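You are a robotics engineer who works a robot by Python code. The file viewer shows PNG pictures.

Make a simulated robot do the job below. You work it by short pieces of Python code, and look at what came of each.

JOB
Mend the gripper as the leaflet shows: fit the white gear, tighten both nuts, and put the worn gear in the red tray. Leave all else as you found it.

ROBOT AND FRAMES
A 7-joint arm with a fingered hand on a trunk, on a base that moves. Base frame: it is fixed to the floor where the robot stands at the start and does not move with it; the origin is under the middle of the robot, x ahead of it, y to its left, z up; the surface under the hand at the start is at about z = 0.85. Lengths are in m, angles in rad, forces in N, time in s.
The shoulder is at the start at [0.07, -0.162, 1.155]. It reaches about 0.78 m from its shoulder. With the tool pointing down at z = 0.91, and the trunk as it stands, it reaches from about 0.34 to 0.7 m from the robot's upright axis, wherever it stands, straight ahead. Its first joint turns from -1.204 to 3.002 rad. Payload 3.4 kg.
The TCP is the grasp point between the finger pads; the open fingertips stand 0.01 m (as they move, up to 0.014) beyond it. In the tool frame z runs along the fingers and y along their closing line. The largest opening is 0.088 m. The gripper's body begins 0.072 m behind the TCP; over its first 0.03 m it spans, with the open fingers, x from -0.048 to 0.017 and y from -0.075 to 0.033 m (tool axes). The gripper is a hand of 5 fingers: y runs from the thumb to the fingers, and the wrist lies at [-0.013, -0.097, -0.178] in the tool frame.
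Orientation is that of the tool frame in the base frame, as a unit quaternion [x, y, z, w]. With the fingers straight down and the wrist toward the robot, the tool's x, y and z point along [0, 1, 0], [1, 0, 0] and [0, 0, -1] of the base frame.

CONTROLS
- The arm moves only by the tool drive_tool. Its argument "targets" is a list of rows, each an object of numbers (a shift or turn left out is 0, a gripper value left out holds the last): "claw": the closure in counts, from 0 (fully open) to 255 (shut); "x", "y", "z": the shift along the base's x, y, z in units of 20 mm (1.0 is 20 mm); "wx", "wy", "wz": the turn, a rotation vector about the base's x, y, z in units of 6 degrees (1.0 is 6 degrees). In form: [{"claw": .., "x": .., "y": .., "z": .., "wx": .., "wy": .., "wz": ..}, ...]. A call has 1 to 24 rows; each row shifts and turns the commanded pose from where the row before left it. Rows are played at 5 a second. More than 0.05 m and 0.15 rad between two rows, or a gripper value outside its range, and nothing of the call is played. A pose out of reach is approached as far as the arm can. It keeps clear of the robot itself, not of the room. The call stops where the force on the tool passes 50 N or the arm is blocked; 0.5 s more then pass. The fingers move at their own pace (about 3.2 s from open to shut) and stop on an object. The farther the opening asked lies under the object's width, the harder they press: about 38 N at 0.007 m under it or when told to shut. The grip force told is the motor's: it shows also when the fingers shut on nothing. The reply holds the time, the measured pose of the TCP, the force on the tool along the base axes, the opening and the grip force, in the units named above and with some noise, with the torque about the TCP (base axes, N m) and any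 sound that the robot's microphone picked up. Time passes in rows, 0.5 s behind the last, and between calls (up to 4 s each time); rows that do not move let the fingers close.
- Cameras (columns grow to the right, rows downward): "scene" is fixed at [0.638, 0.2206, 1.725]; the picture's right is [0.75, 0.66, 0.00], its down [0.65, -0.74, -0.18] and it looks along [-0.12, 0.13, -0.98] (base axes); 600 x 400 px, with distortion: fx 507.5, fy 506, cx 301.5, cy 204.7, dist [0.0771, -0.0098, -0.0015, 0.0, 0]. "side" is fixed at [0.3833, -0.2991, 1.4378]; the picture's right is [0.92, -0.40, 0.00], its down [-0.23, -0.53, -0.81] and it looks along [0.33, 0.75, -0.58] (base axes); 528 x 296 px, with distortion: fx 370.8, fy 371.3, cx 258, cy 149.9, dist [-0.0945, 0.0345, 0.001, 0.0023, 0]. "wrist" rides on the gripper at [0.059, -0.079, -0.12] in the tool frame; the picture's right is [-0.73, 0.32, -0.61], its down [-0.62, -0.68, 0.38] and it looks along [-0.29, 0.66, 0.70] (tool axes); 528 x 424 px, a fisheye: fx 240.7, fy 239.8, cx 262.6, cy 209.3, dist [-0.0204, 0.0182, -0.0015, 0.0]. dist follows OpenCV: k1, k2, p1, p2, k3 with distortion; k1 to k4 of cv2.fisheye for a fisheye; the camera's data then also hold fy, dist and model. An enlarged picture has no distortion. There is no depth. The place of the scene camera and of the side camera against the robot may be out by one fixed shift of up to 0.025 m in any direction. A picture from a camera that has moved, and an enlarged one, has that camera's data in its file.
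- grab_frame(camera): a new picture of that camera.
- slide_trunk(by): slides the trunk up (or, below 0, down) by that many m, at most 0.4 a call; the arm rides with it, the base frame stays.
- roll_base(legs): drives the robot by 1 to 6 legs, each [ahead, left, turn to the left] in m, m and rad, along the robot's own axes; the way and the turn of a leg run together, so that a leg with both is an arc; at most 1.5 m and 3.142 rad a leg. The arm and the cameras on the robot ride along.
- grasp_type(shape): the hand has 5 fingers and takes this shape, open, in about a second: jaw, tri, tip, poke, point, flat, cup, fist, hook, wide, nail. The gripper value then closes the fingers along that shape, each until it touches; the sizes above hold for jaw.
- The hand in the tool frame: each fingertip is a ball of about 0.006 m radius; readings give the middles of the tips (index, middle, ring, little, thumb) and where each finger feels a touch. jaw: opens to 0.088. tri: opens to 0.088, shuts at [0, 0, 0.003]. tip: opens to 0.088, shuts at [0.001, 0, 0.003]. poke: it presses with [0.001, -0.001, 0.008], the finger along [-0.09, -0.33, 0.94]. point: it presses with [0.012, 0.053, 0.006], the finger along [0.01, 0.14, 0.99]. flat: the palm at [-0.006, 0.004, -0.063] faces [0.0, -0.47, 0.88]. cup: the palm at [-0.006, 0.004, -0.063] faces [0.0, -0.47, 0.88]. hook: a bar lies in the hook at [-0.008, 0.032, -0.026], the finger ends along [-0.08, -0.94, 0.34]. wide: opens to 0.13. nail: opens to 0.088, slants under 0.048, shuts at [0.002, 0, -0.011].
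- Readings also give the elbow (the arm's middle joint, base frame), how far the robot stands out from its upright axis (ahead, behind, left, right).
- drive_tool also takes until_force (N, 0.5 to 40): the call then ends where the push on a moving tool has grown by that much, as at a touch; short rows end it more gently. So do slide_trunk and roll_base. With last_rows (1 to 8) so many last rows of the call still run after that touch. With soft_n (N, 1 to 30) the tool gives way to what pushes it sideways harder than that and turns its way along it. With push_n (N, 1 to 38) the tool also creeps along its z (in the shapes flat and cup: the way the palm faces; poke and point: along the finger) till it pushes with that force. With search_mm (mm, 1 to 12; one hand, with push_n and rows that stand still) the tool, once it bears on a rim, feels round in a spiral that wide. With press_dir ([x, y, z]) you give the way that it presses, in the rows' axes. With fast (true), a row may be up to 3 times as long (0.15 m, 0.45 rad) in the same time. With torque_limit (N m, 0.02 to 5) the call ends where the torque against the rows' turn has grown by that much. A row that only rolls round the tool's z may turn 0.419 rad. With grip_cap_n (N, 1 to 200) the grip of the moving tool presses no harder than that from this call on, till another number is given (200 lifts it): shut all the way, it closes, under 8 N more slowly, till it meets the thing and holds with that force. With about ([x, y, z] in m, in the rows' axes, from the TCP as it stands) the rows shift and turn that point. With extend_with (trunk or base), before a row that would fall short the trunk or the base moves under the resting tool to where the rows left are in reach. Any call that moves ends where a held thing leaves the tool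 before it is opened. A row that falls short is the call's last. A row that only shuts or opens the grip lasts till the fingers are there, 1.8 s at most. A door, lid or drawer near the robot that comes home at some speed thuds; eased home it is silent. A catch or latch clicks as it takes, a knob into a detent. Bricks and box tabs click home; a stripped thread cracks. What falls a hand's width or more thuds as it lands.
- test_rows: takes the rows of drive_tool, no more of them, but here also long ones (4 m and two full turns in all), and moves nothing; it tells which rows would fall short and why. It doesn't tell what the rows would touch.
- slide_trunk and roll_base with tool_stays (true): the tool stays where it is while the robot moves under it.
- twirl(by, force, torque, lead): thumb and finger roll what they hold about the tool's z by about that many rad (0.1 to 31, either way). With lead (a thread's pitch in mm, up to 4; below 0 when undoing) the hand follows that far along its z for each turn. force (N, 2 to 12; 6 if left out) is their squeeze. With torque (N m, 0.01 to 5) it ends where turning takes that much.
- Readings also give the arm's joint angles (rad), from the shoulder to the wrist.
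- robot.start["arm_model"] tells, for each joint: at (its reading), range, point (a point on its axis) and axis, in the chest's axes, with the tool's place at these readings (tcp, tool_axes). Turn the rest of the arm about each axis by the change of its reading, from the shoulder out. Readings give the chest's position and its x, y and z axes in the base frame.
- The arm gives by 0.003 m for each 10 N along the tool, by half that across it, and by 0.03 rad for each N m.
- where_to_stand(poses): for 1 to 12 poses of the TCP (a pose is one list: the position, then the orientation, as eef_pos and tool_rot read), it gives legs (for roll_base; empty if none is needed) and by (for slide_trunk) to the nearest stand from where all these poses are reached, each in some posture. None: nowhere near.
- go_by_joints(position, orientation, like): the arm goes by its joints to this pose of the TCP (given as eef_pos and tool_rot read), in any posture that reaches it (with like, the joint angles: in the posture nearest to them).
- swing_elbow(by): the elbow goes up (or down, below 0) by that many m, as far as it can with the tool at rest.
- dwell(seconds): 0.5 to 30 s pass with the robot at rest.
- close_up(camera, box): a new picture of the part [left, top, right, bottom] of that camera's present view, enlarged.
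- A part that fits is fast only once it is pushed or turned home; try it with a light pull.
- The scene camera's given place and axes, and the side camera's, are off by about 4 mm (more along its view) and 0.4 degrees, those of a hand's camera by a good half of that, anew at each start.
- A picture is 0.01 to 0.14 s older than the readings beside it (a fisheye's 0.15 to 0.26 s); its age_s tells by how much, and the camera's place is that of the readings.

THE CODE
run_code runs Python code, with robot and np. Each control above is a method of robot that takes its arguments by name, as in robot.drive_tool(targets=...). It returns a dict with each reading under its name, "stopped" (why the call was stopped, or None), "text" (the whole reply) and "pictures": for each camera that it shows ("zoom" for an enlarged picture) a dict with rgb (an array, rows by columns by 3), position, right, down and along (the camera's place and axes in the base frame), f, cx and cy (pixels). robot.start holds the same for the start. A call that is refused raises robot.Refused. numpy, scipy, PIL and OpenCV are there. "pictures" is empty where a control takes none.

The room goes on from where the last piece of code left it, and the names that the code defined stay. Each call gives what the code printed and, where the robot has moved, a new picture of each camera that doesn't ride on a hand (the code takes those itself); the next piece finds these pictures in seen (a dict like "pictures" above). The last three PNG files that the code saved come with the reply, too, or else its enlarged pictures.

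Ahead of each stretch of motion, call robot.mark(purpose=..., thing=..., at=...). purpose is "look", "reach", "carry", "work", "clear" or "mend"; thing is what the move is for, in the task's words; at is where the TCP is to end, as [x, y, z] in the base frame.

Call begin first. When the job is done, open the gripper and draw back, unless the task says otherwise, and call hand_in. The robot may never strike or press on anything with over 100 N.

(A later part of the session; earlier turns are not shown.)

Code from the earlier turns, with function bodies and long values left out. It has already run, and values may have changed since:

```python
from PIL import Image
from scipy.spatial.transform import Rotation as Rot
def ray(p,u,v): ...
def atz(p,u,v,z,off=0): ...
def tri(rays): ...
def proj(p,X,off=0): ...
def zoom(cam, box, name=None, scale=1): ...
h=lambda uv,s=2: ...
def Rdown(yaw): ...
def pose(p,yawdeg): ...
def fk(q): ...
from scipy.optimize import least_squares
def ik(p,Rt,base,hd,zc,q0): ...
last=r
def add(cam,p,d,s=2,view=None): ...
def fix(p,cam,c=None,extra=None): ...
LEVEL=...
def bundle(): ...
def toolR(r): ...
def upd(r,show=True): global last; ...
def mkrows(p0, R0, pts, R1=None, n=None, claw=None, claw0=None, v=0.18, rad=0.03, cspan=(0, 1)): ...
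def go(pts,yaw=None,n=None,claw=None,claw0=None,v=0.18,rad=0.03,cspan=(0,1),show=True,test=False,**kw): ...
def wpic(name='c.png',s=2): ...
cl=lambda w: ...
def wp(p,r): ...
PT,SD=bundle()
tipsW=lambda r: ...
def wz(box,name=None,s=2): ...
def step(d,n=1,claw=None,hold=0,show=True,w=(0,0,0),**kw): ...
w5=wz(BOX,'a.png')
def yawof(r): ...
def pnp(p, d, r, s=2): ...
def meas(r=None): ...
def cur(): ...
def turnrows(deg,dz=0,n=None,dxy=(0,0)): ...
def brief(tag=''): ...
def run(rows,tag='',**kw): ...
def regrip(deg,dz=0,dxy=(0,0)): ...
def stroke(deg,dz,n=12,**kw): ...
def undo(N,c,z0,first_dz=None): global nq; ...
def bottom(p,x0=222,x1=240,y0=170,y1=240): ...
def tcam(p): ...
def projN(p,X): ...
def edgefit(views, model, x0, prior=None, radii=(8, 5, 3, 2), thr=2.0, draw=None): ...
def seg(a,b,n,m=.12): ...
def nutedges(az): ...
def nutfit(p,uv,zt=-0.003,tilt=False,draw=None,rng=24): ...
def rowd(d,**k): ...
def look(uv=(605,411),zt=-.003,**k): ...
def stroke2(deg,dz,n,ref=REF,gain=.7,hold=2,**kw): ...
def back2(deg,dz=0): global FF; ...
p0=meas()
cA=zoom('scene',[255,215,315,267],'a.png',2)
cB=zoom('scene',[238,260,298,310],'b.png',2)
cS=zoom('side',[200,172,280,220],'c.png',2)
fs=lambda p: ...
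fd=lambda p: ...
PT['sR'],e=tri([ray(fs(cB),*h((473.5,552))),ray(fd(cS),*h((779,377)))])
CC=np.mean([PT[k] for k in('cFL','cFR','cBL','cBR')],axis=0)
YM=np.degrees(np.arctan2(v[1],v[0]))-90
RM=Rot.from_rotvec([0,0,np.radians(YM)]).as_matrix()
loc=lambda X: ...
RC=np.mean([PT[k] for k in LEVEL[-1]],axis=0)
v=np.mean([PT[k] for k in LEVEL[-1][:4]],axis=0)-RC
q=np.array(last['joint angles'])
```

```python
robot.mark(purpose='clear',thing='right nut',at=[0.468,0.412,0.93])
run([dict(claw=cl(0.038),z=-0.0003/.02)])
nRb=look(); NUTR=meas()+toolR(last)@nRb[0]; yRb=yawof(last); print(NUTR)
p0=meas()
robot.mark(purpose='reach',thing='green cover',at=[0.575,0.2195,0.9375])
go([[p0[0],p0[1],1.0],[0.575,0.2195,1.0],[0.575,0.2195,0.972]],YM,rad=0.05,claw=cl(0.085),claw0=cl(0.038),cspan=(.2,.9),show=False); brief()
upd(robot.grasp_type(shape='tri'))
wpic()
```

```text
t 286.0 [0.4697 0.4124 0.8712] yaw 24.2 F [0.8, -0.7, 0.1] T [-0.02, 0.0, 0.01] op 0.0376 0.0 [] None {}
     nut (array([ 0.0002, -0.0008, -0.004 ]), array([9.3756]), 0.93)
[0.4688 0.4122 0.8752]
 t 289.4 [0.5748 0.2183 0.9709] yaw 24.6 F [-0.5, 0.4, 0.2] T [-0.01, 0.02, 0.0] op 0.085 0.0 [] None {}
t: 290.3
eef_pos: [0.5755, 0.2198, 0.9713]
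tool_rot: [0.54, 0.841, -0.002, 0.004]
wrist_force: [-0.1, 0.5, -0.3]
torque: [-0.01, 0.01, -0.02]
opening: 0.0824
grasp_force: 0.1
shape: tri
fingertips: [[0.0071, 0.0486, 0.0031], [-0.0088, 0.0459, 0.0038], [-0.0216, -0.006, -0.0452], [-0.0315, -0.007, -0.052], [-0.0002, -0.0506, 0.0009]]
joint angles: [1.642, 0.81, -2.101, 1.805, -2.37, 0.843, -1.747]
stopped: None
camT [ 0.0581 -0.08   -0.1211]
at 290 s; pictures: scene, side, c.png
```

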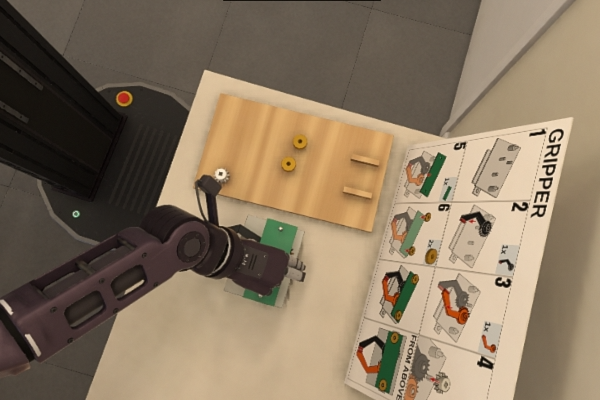

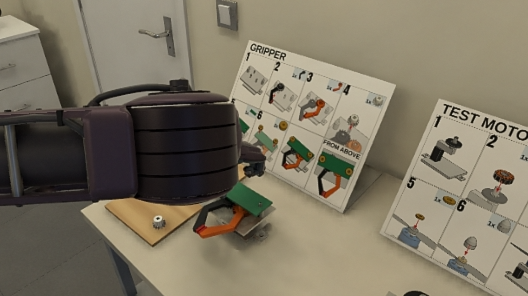

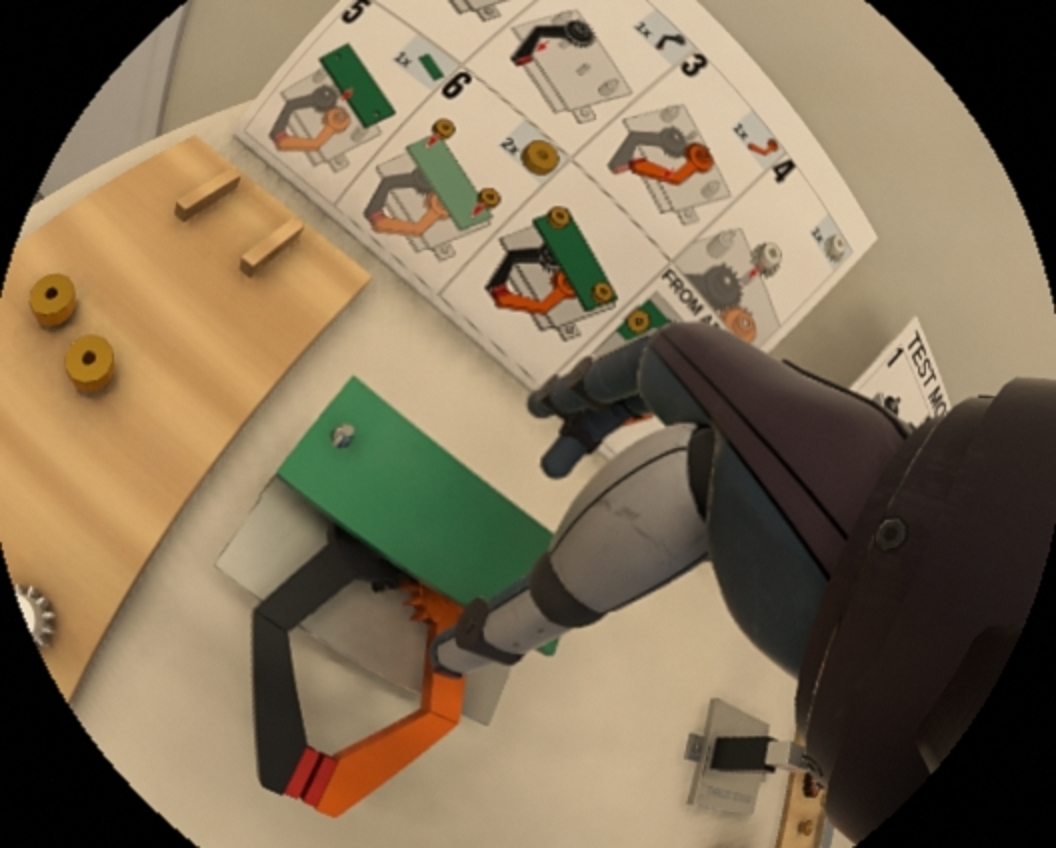

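```python
def boxedges(u0,u1,v0,v1,z1,z0,cam,r=0.0006,step=0.002):
    # outline of a flat box as seen from cam (in the box's frame)
    E=[]
    for a,b,nrm in [((u0,v0),(u0,v1),(-1,0)),((u1,v0),(u1,v1),(1,0)),((u0,v0),(u1,v0),(0,-1)),((u0,v1),(u1,v1),(0,1))]:
        nrm=np.array([*nrm,0.]); out=(cam[:2]-np.array(a))@nrm[:2]>0
        z=z0+r if out else z1-r
        X,D=seg([*a,z],[*b,z],int(np.hypot(a[0]-b[0],a[1]-b[1])/step),.03); X=X-nrm*r
        N=np.cross(D,X-cam); N/=np.linalg.norm(N,axis=1)[:,None]; N*=np.sign(N@nrm)[:,None]
        E.append((X+N*r,D))
    return E
def circ(c,r,n=16,a0=0,a1=2*np.pi):
    a=np.linspace(a0,a1,n,endpoint=False)
    return np.array(c)+r*np.column_stack([np.cos(a),np.sin(a),0*a]),np.column_stack([-np.sin(a),np.cos(a),0*a])
cat=lambda E:(np.vstack([e[0] for e in E]),np.vstack([e[1] for e in E]))
def coverE(cam,holes=False):
    E=boxedges(-.025,.025,-.0638,.0638,0,-.005,cam)
    if holes: E+=[circ([0,s*.0531,0],.0039,20) for s in(-1,1)]
    return cat(E)
def baseE(cam):
    E=boxedges(-.0598,.0366,-.0638,.0638,-.0254,-.0304,cam,r=.0008)
    E+=[circ([0,s*.0531,.0084],.002,14) for s in(-1,1)]
    return cat(E)
def rigidfit(views,edges,t0,R0,tiltsd=None,draw=None,radii=(10,6,3,2),hide=None):
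    # pose (t,R) of a thing in the tool frame
    qs=[tcam(p) for p in views]; X,D=edges(R0.T@(qs[0]['position']-t0))
    if hide is not None:
        k=~hide(t0+X@R0.T); X,D=X[k],D[k]
    def model(x,cam):
        Rm=R0@Rot.from_rotvec(x[3:]).as_matrix(); return x[:3]+X@Rm.T,D@Rm.T
    x,s=edgefit(qs,model,np.r_[t0,0,0,0],prior=(lambda x:np.repeat(x[3:5]/tiltsd*.1,25)) if tiltsd else None,radii=radii,draw=draw,thr=3)
    return x[:3],R0@Rot.from_rotvec(x[3:]).as_matrix(),round(s,2)
def intool(X,Rw=RM): Rt=toolR(last); return Rt.T@(X-meas()),Rt.T@Rw
R0T=np.array([[0,1.,0],[1,0,0],[0,0,-1]])
ang=lambda R:np.degrees(Rot.from_matrix(R0T.T@R).as_rotvec())
V=[wz([105,180,205,300]),wz([190,240,290,370])]
c15=rigidfit(V,coverE,*intool(CC),tiltsd=.003,draw='a.png'); print(c15[0],ang(c15[1]),c15[2])
b15=rigidfit(V,baseE,*intool(CC),tiltsd=.003,draw='b.png'); print(b15[0],ang(b15[1]),b15[2]); print(intool(CC)[0],ang(intool(CC)[1]))
```

```text
[0.003  0.0009 0.0323] [ 0.3658  0.2958 -0.0688] 0.98
[0.003  0.0003 0.031 ] [ 1.5666 -0.4528  0.7815] 0.79
[0.0033 0.0001 0.033 ] [0.5099 0.0545 0.085 ]
at 290 s; pictures: none, as the robot has not moved
```

View /workdir/runs/start0/a.png

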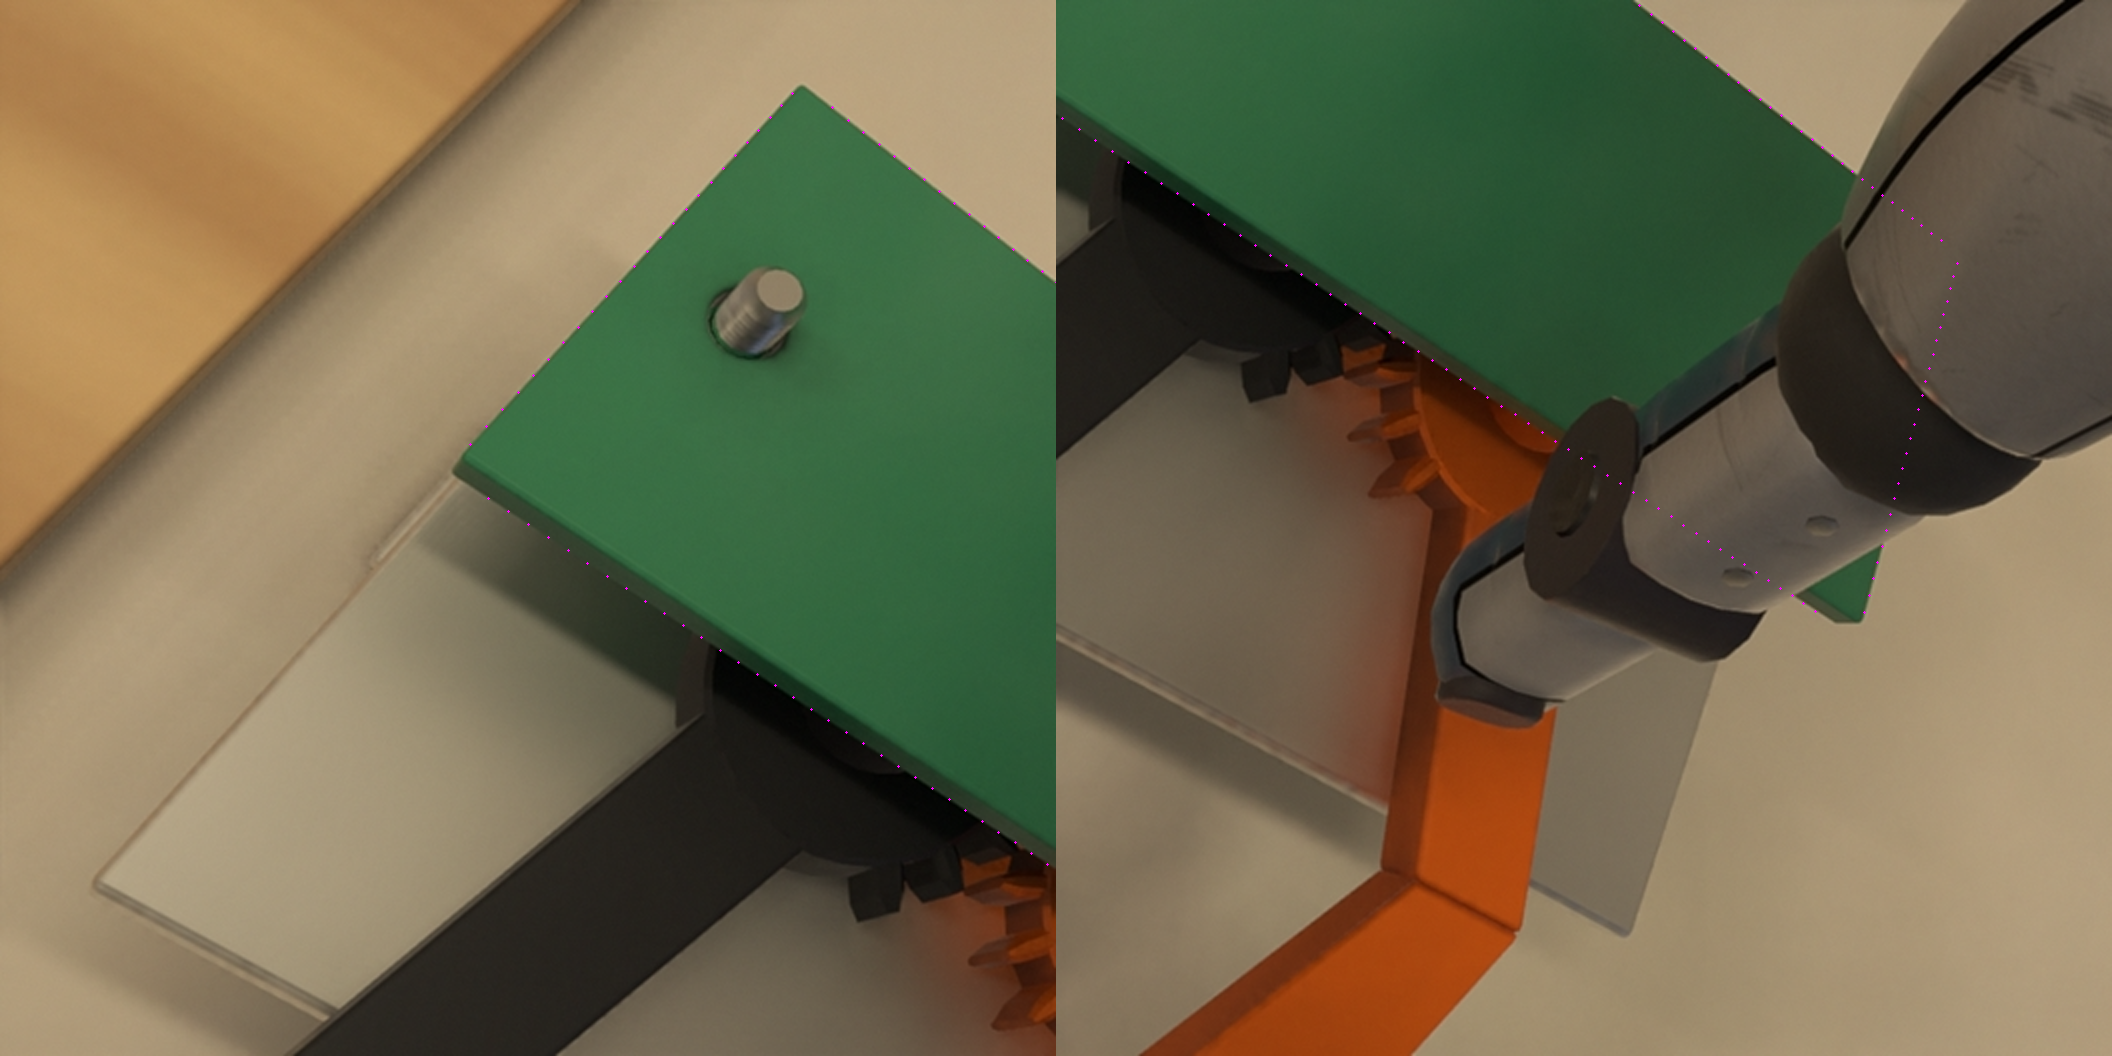

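View /workdir/runs/start0/b.png

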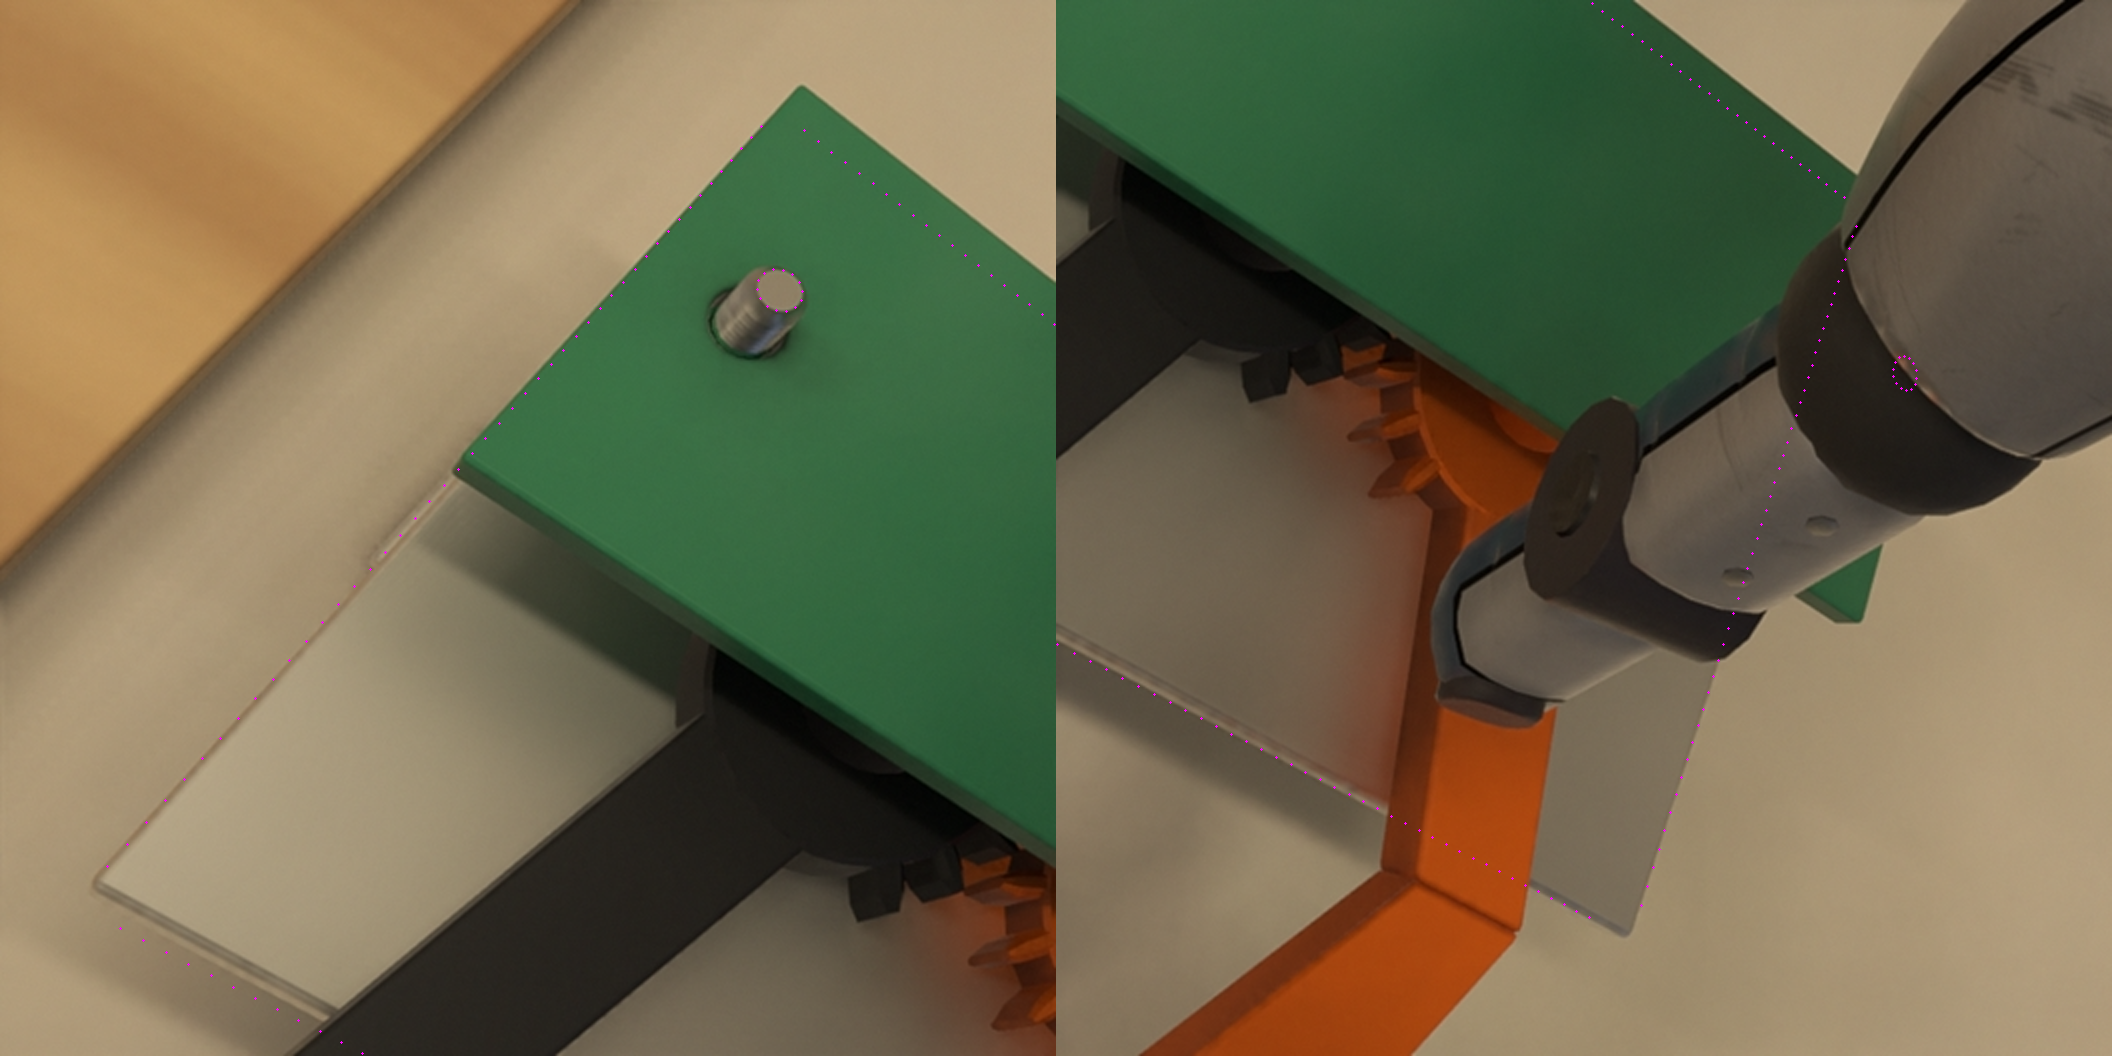

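```python
CREF=np.array([0.002,-0.0005,0.0])
Xc=meas()+toolR(last)@c15[0]
go([Xc-Rdown(np.radians(YM))@CREF],YM,n=6,claw=cl(0.062),claw0=cl(0.085),cspan=(0,.7))
CB=[[115,165,225,285],[200,215,320,355]]
def cover(t0=CREF,R0=R0T,**k):
    global V
    V=[wz(b) for b in CB]; c=rigidfit(V,coverE,t0,R0,**k); print('cover',c[0]*1000,ang(c[1]),c[2]); return c
c16=cover(tiltsd=.003,draw='d1.png',radii=(16,10,6,3,2))
```

```text
t: 292.0
eef_pos: [0.5739, 0.2215, 0.9411]
tool_rot: [0.54, 0.841, 0.003, -0.001]
wrist_force: [0.3, 0.0, -0.5]
torque: [0.01, -0.02, -0.02]
opening: 0.0607
grasp_force: 0.0
shape: tri
fingertips: [[0.0068, 0.0374, 0.0025], [-0.0067, 0.0364, 0.0032], [-0.0216, -0.006, -0.0452], [-0.0308, -0.0067, -0.0516], [-0.0003, -0.0363, 0.0033]]
joint angles: [1.555, 0.791, -2.091, 1.756, -2.456, 0.805, -1.696]
joints allow a turn about the tool's z of: [1.92, -0.524]
stopped: None
camT [ 0.0589 -0.0789 -0.1203]
cover [ 0.6635 -0.1781  2.2999] [-0.1809  0.6226  0.0131] 0.97
at 292 s; pictures: scene, side
```

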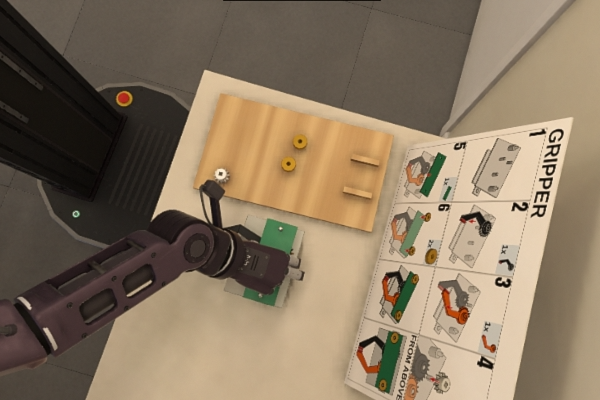

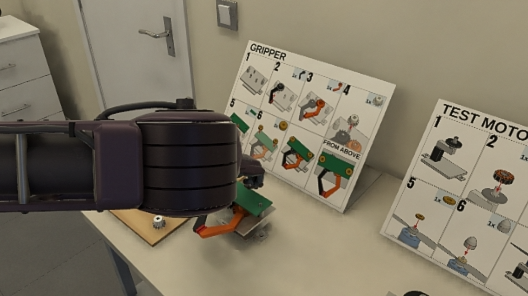

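```python
d=toolR(last)@(c16[0]-CREF)
run([rowd(d,claw=cl(0.056))])
c17=cover(tiltsd=.003)
d=toolR(last)@(c17[0]-CREF)*.6
run([rowd(d,claw=cl(0.038))]+[dict(x=0.)]*3,grip_cap_n=10)
print(last['text'])
c18=cover(tiltsd=.003,draw='d1.png'); V18=V; r18=last
Image.fromarray(np.hstack([p['rgb'] for p in V])).resize((2112,1056),Image.BICUBIC).save('a.png')
```

```text
t 292.6 [0.5763 0.2195 0.9377] yaw 24.6 F [-0.5, -0.1, 0.7] T [0.04, 0.0, 0.01] op 0.0551 0.1 [] None {}
cover [ 1.7948 -0.2402  0.28  ] [-0.2166  0.5817 -0.0201] 0.95
 t 294.2 [0.5762 0.2196 0.9377] yaw 24.6 F [-0.15, 0.38, -0.04] T [0.01, -0.01, -0.01] op 0.0447 10.3 [[0.0065, 0.0252, 0.0026], [-0.007, 0.0245, 0.0028], [-0.0003, -0.0248, 0.0026]] None {}
t: 294.2
eef_pos: [0.5764, 0.2203, 0.9377]
tool_rot: [0.54, 0.841, 0.003, -0.001]
wrist_force: [-0.3, 0.1, -0.6]
mean force: [-0.15, 0.38, -0.04]
torque: [0.01, -0.01, -0.01]
opening: 0.0447
grasp_force: 10.3
shape: tri
fingertips: [[0.0076, 0.0285, 0.003], [-0.0071, 0.0293, 0.0027], [-0.0212, -0.0059, -0.0517], [-0.031, -0.0068, -0.0568], [-0.0006, -0.0279, 0.0024]]
touch: [[0.0065, 0.0252, 0.0026], [-0.007, 0.0245, 0.0028], -, -, [-0.0003, -0.0248, 0.0026]]
joint angles: [1.55, 0.789, -2.091, 1.745, -2.456, 0.796, -1.7]
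elbow: [0.4227, -0.048, 1.2511]
joints allow a turn about the tool's z of: [1.92, -0.524]
trunk travel left (down, up): [-0.754, 0.186]
robot x, y, heading: [-0.0009, 0.1692, 0.395]
stands out: [0.607, 0.261, 0.261, 0.441]
chest position: [0.0012, 0.1686, 1.2689]
chest axes: [[0.9219, 0.3874, -0.001], [-0.3874, 0.9219, 0.0017], [0.0015, -0.0012, 1.0]]
cover [ 2.1659 -0.3018 -0.0557] [-0.1947  0.5269  0.0801] 0.92
at 294 s; pictures: scene, side
```

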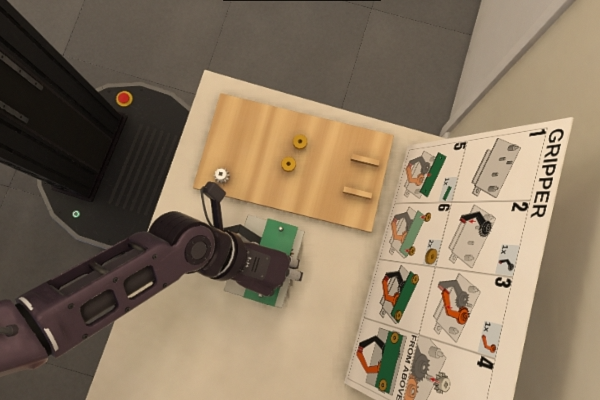

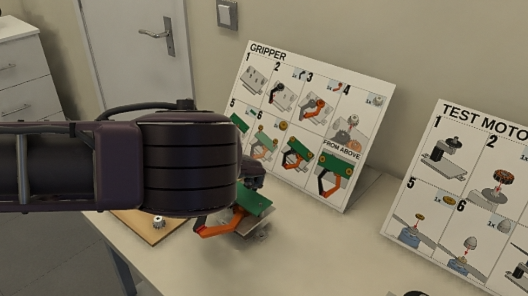

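```python
robot.mark(purpose='carry',thing='green cover',at=[0.589,0.434,0.878])
run([dict(z=z/20) for z in (2,3,4,4,5,4,2)],until_force=6)
c19=cover(draw='d1.png'); V19=V; r19=last
def showV(name): Image.fromarray(np.hstack([p['rgb'] for p in V])).save(name)
showV('a.png')
```

```text
t 296.1 [0.5757 0.2207 0.9609] yaw 24.6 F [-0.8, -0.3, 0.7] T [0.0, 0.03, 0.03] op 0.0381 0.1 [] stopped in row 7: the held thing left the tool; the commanded pose is now the measured one {}
cover [1.4335 1.1812 2.5252] [-1.6997 -9.1981 -0.738 ] 0.76
at 296 s; pictures: scene, side, a.png
```

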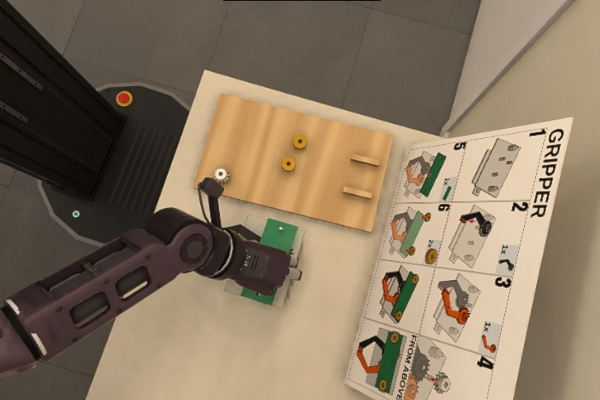

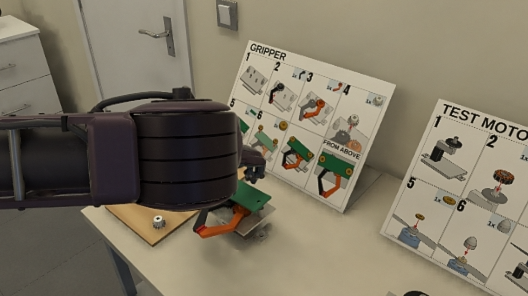

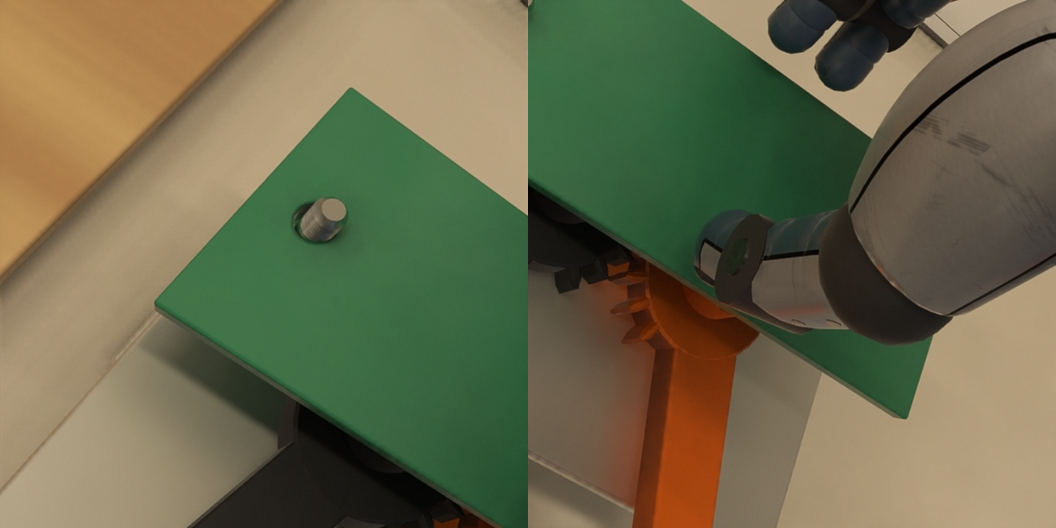

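```python
print(last['text'])
s19=zoom('side',[215,178,285,220],'a.png',2)
sc19=zoom('scene',[232,212,312,312],'b.png',2)
wpic()
```

```text
t: 296.1
eef_pos: [0.5763, 0.2215, 0.9609]
tool_rot: [0.54, 0.841, 0.003, 0.0]
wrist_force: [-0.8, -0.3, 0.7]
torque: [0.0, 0.03, 0.03]
opening: 0.0381
grasp_force: 0.1
shape: tri
fingertips: [[0.0075, 0.0243, 0.0026], [-0.0079, 0.0254, 0.0033], [-0.0209, -0.0062, -0.0472], [-0.0301, -0.0065, -0.0519], [0.0004, -0.0249, 0.0026]]
joint angles: [1.606, 0.806, -2.087, 1.782, -2.396, 0.824, -1.738]
elbow: [0.4216, -0.0512, 1.2643]
joints allow a turn about the tool's z of: [1.92, -0.524]
trunk travel left (down, up): [-0.755, 0.185]
robot x, y, heading: [-0.0009, 0.1692, 0.395]
stands out: [0.605, 0.261, 0.261, 0.444]
chest position: [0.0011, 0.1686, 1.2689]
chest axes: [[0.9219, 0.3874, -0.0009], [-0.3874, 0.9219, 0.0017], [0.0015, -0.0012, 1.0]]
stopped in row 7: the held thing left the tool; the commanded pose is now the measured one
at 297 s; pictures: a.png, b.png, c.png
```

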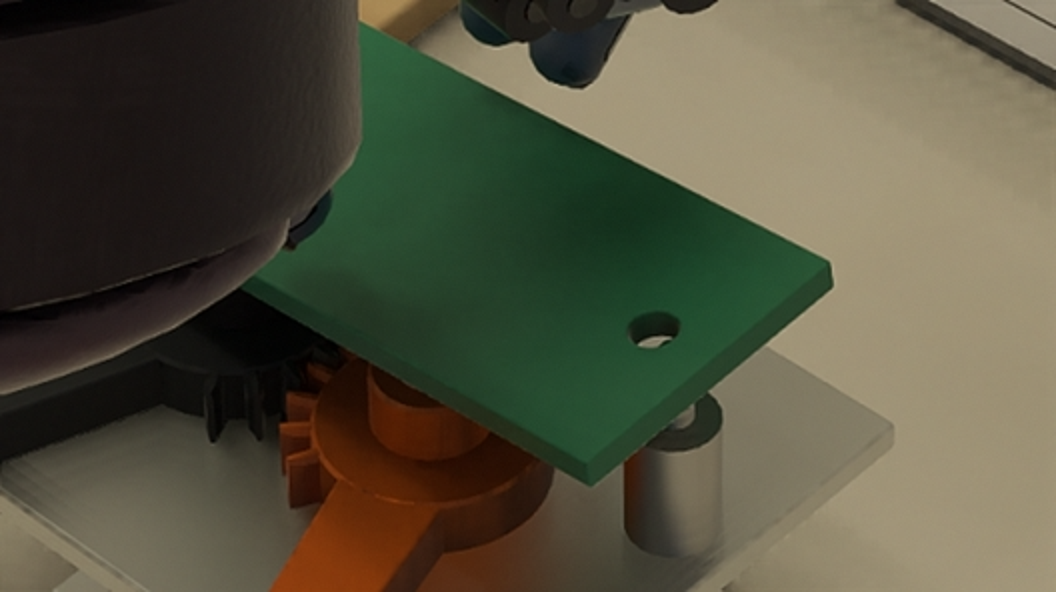

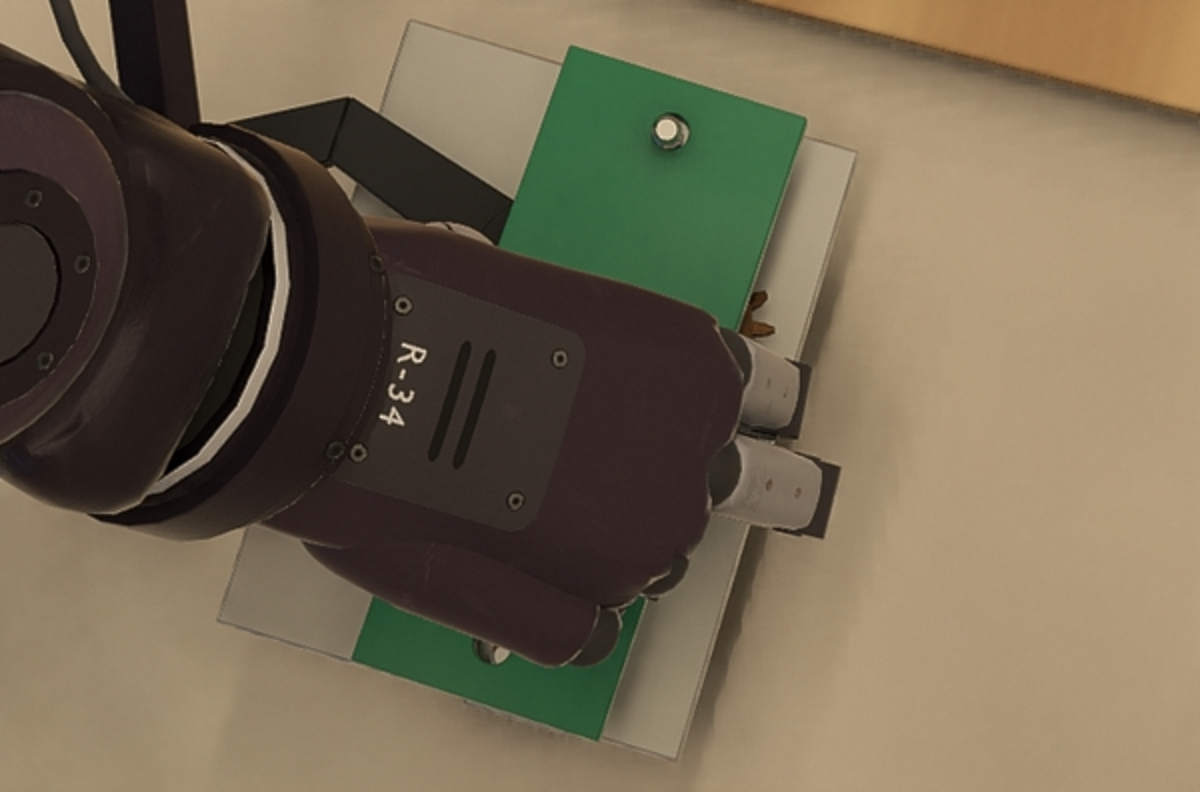

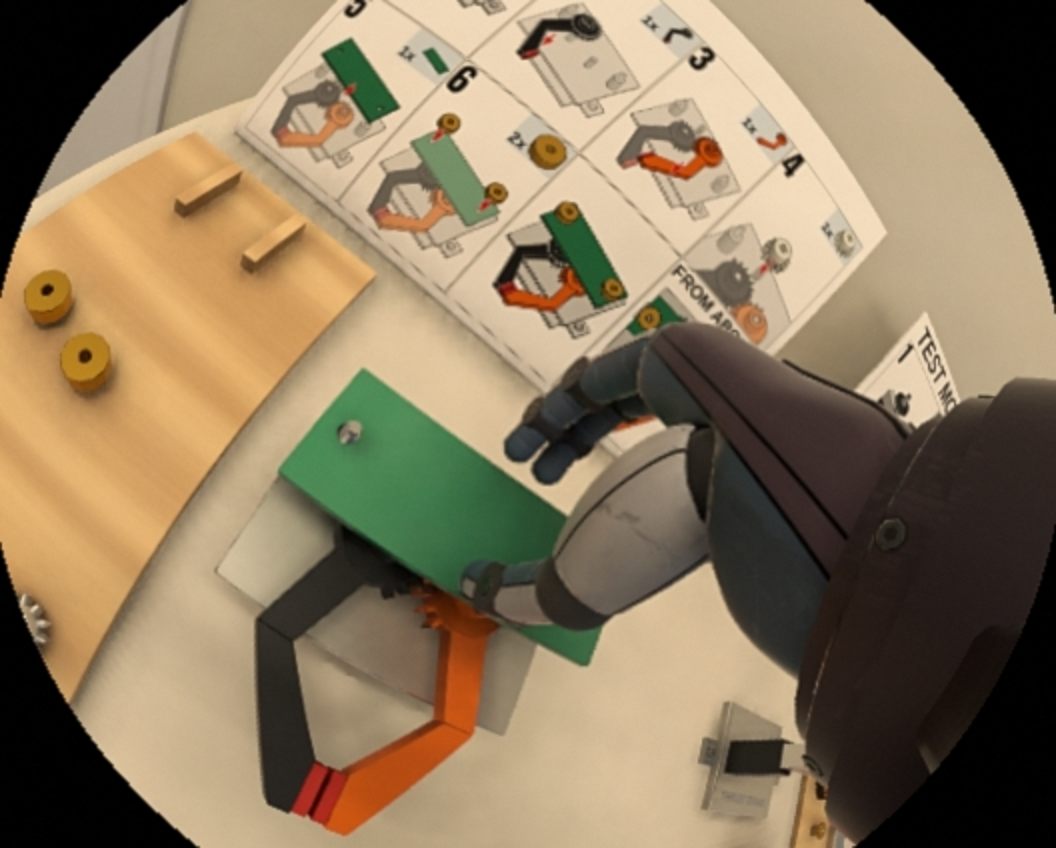

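```python
Image.fromarray(V18[1]['rgb']).resize((1056,1056),Image.BICUBIC).save('a.png')
Image.fromarray(V19[0]['rgb']).resize((1056,1056),Image.BICUBIC).save('b.png')
Image.fromarray(V19[1]['rgb']).resize((1056,1056),Image.BICUBIC).save('c.png')
```

```text
at 297 s; pictures: a.png, b.png, c.png
```

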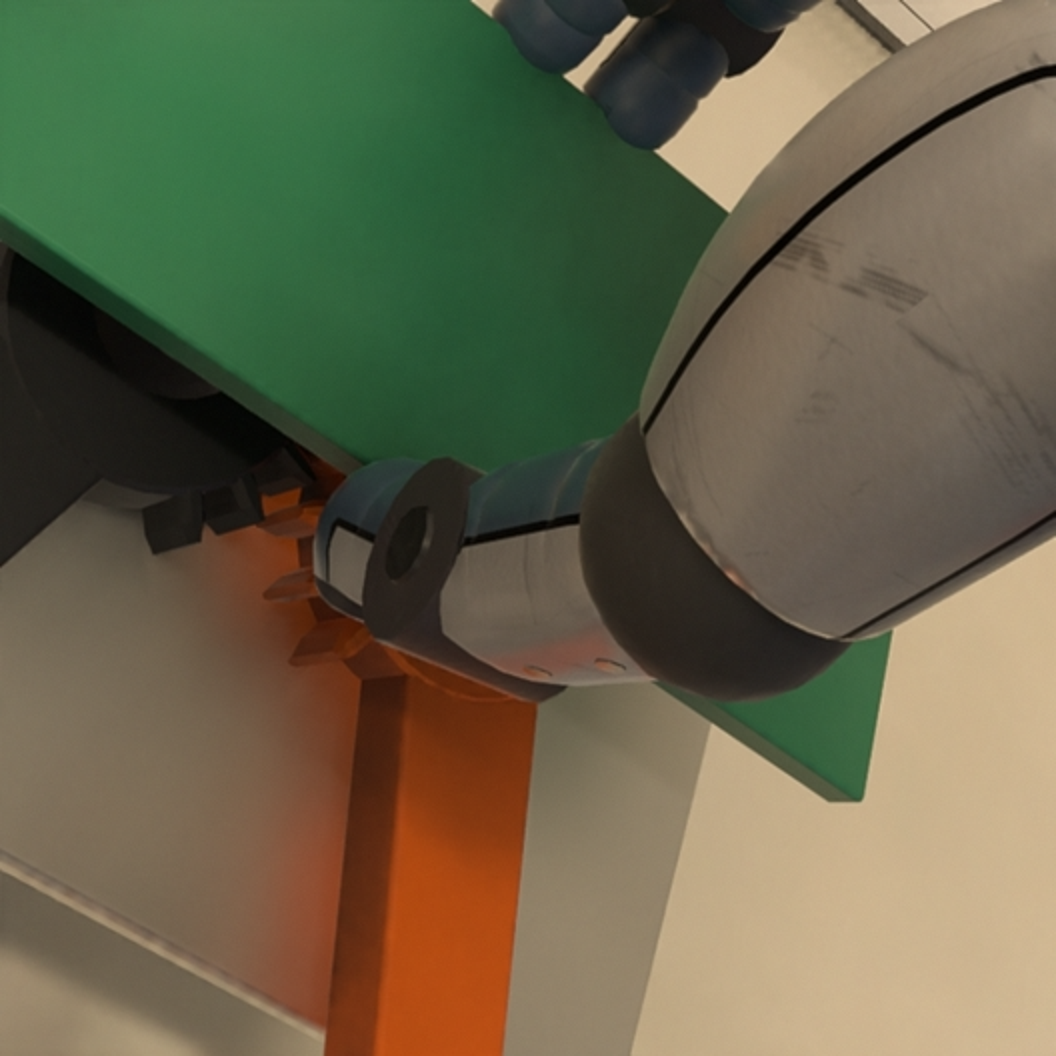

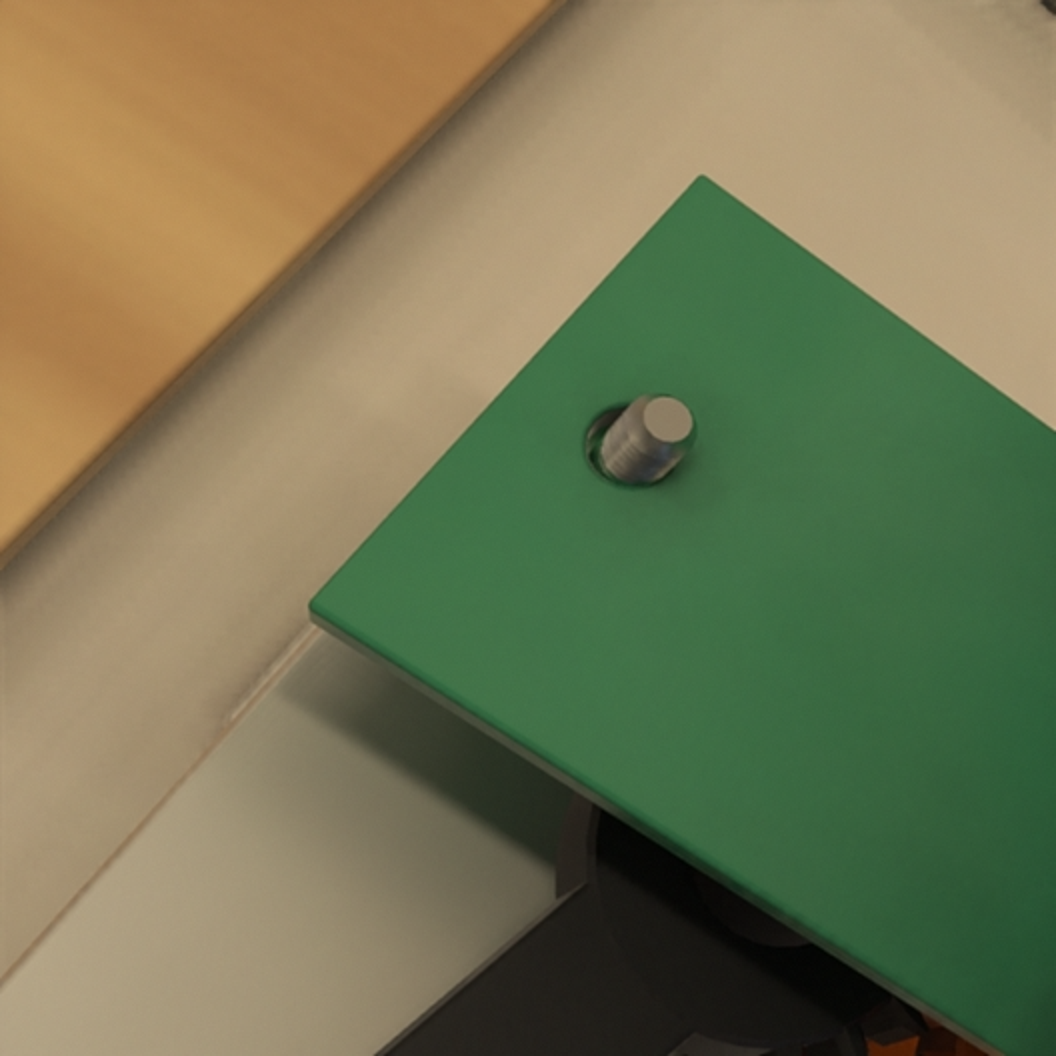

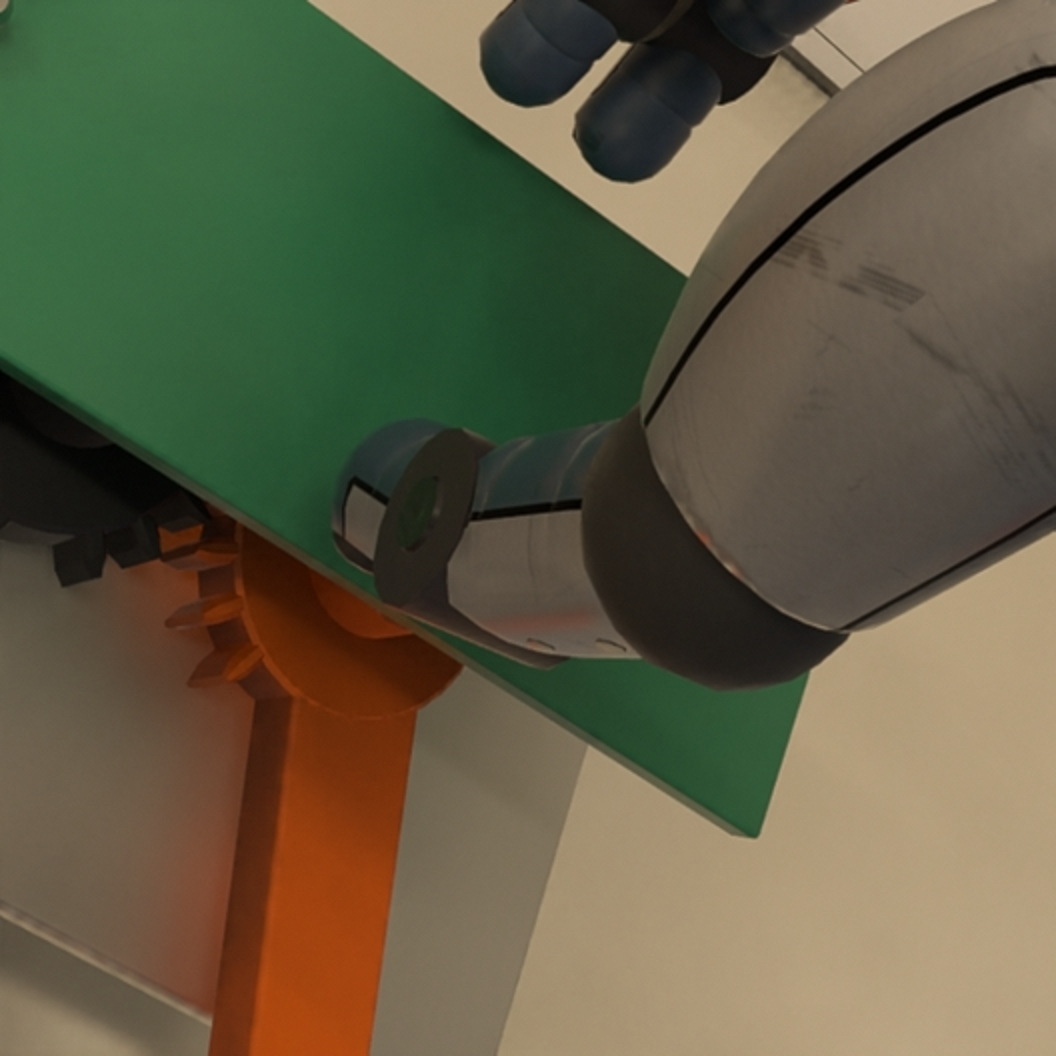

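```python
print(nutfit(w5,(517,467),.0078,draw='b.png'))
def cornerfit(obs,t0,R0):
    def f(x):
        Rm=R0@Rot.from_rotvec(x[3:]).as_matrix()
        return np.concatenate([proj(q,x[:3]+Rm@np.array(X))-h(uv) for q,X,uv in obs])
    s=least_squares(f,np.r_[t0,0,0,0],x_scale=1e-3); print('res',np.round(s.fun,1))
    return s.x[:3],R0@Rot.from_rotvec(s.x[3:]).as_matrix()
a,b=.0248,.0636
t,Rm=cornerfit([(tcam(V19[0]),(a,b,0),(702,173)),(tcam(V19[0]),(-a,b,0),(307,604)),(tcam(V19[1]),(-a,-b,0),(758,838)),(tcam(V19[0]),(0,.0531,0),(631,445))],*intool(CC))
print(t,ang(Rm))
c20=cover(t,Rm,draw='d1.png',radii=(6,3,2))
Xw=meas()+toolR(last)@c20[0]; Rw=toolR(last)@c20[1]; print(loc(Xw),np.degrees(Rot.from_matrix(RM.T@Rw).as_rotvec()))
t2,R2=cornerfit([(fd(s19),(a,-b,0),(832,262)),(fd(s19),(-a,-b,0),(587,462)),(fd(s19),(0,-.0531,0),(653,330)),(fs(sc19),(-a,b,0),(571,44)),(fs(sc19),(a,b,0),(807,118)),(fs(sc19),(-a,-b,0),(351,659)),(fs(sc19),(a,-b,0),(599,740))],Xw,Rw)
print(loc(t2),np.degrees(Rot.from_matrix(RM.T@R2).as_rotvec()))
print(intool(CC)[0], toolR(r18).T@(CC-meas(r18)))
```

```text
(array([-0.0023,  0.0003,  0.0078]), array([15.9724]), 0.79)
res [-0.4  0.2  0.3  0.5 -0.1  0.2  0.  -1. ]
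[ 0.0026 -0.0034  0.0154] [-5.5219 -7.4987 -0.7576]
cover [ 2.6358 -2.6926 15.7756] [-6.4851 -3.3434 -1.3651] 0.99
[-0.9512  1.407   7.0679] [-6.2987 -3.6256 -1.4718]
res [-0.4  0.2 -0.3  0.1  1.4 -0.3 -0.3  0.1  0.   0.1  0.5 -0.6 -0.8 -0.4]
[-0.957   1.0124  7.9159] [-5.5769 -3.5746 -1.5524]
[ 0.0012 -0.0018  0.0228] [ 0.0025 -0.0016 -0.0003]
at 297 s; pictures: b.png
```

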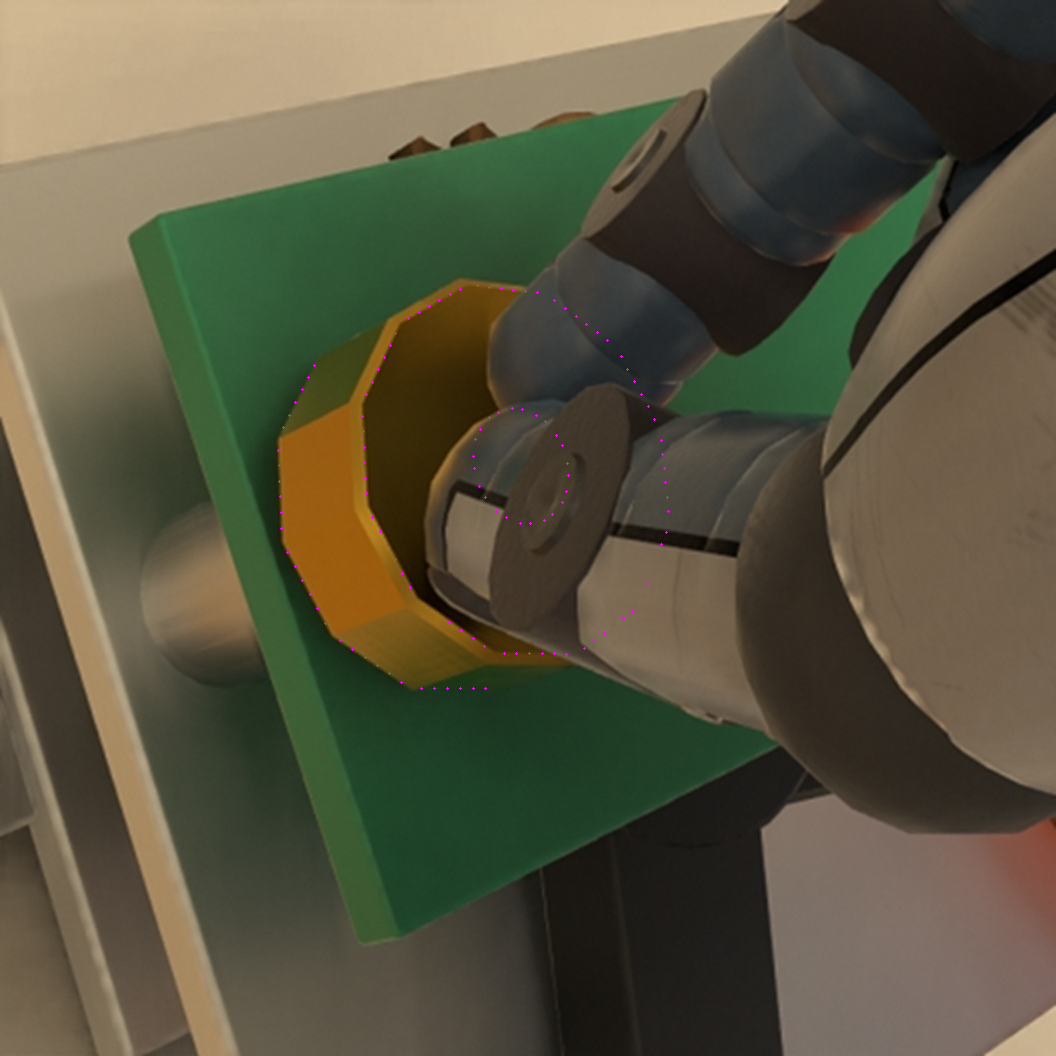

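```python
robot.mark(purpose='mend',thing='green cover',at=[0.571,0.226,0.942])
CREF=np.array([-0.004,-0.0003,-0.0025])
Rw=RM@Rot.from_rotvec(np.radians([-6.0,-3.6,-1.5])).as_matrix()
Rt=Rw@R0T.T
tg=Xw-Rt@CREF
p0=meas()
rows=mkrows(p0,toolR(last),[tg+Rw[:,2]*0.016],Rt,n=5); rows[0]['claw']=cl(0.062)
rows+=mkrows(tg+Rw[:,2]*0.016,Rt,[tg],None,n=4)
run(rows,until_force=4)
c21=cover(CREF,tiltsd=.01,draw='d1.png',radii=(16,10,6,3,2)); showV('a.png')
```

```text
t 299.2 [0.5709 0.2252 0.9429] yaw 23.3 F [-0.8, 1.0, -0.4] T [-0.03, 0.0, 0.0] op 0.0615 0.0 [] None {}
cover [-3.4625 -0.5905 -0.575 ] [-0.5094  0.6653  0.1275] 0.96
at 299 s; pictures: scene, side, a.png
```

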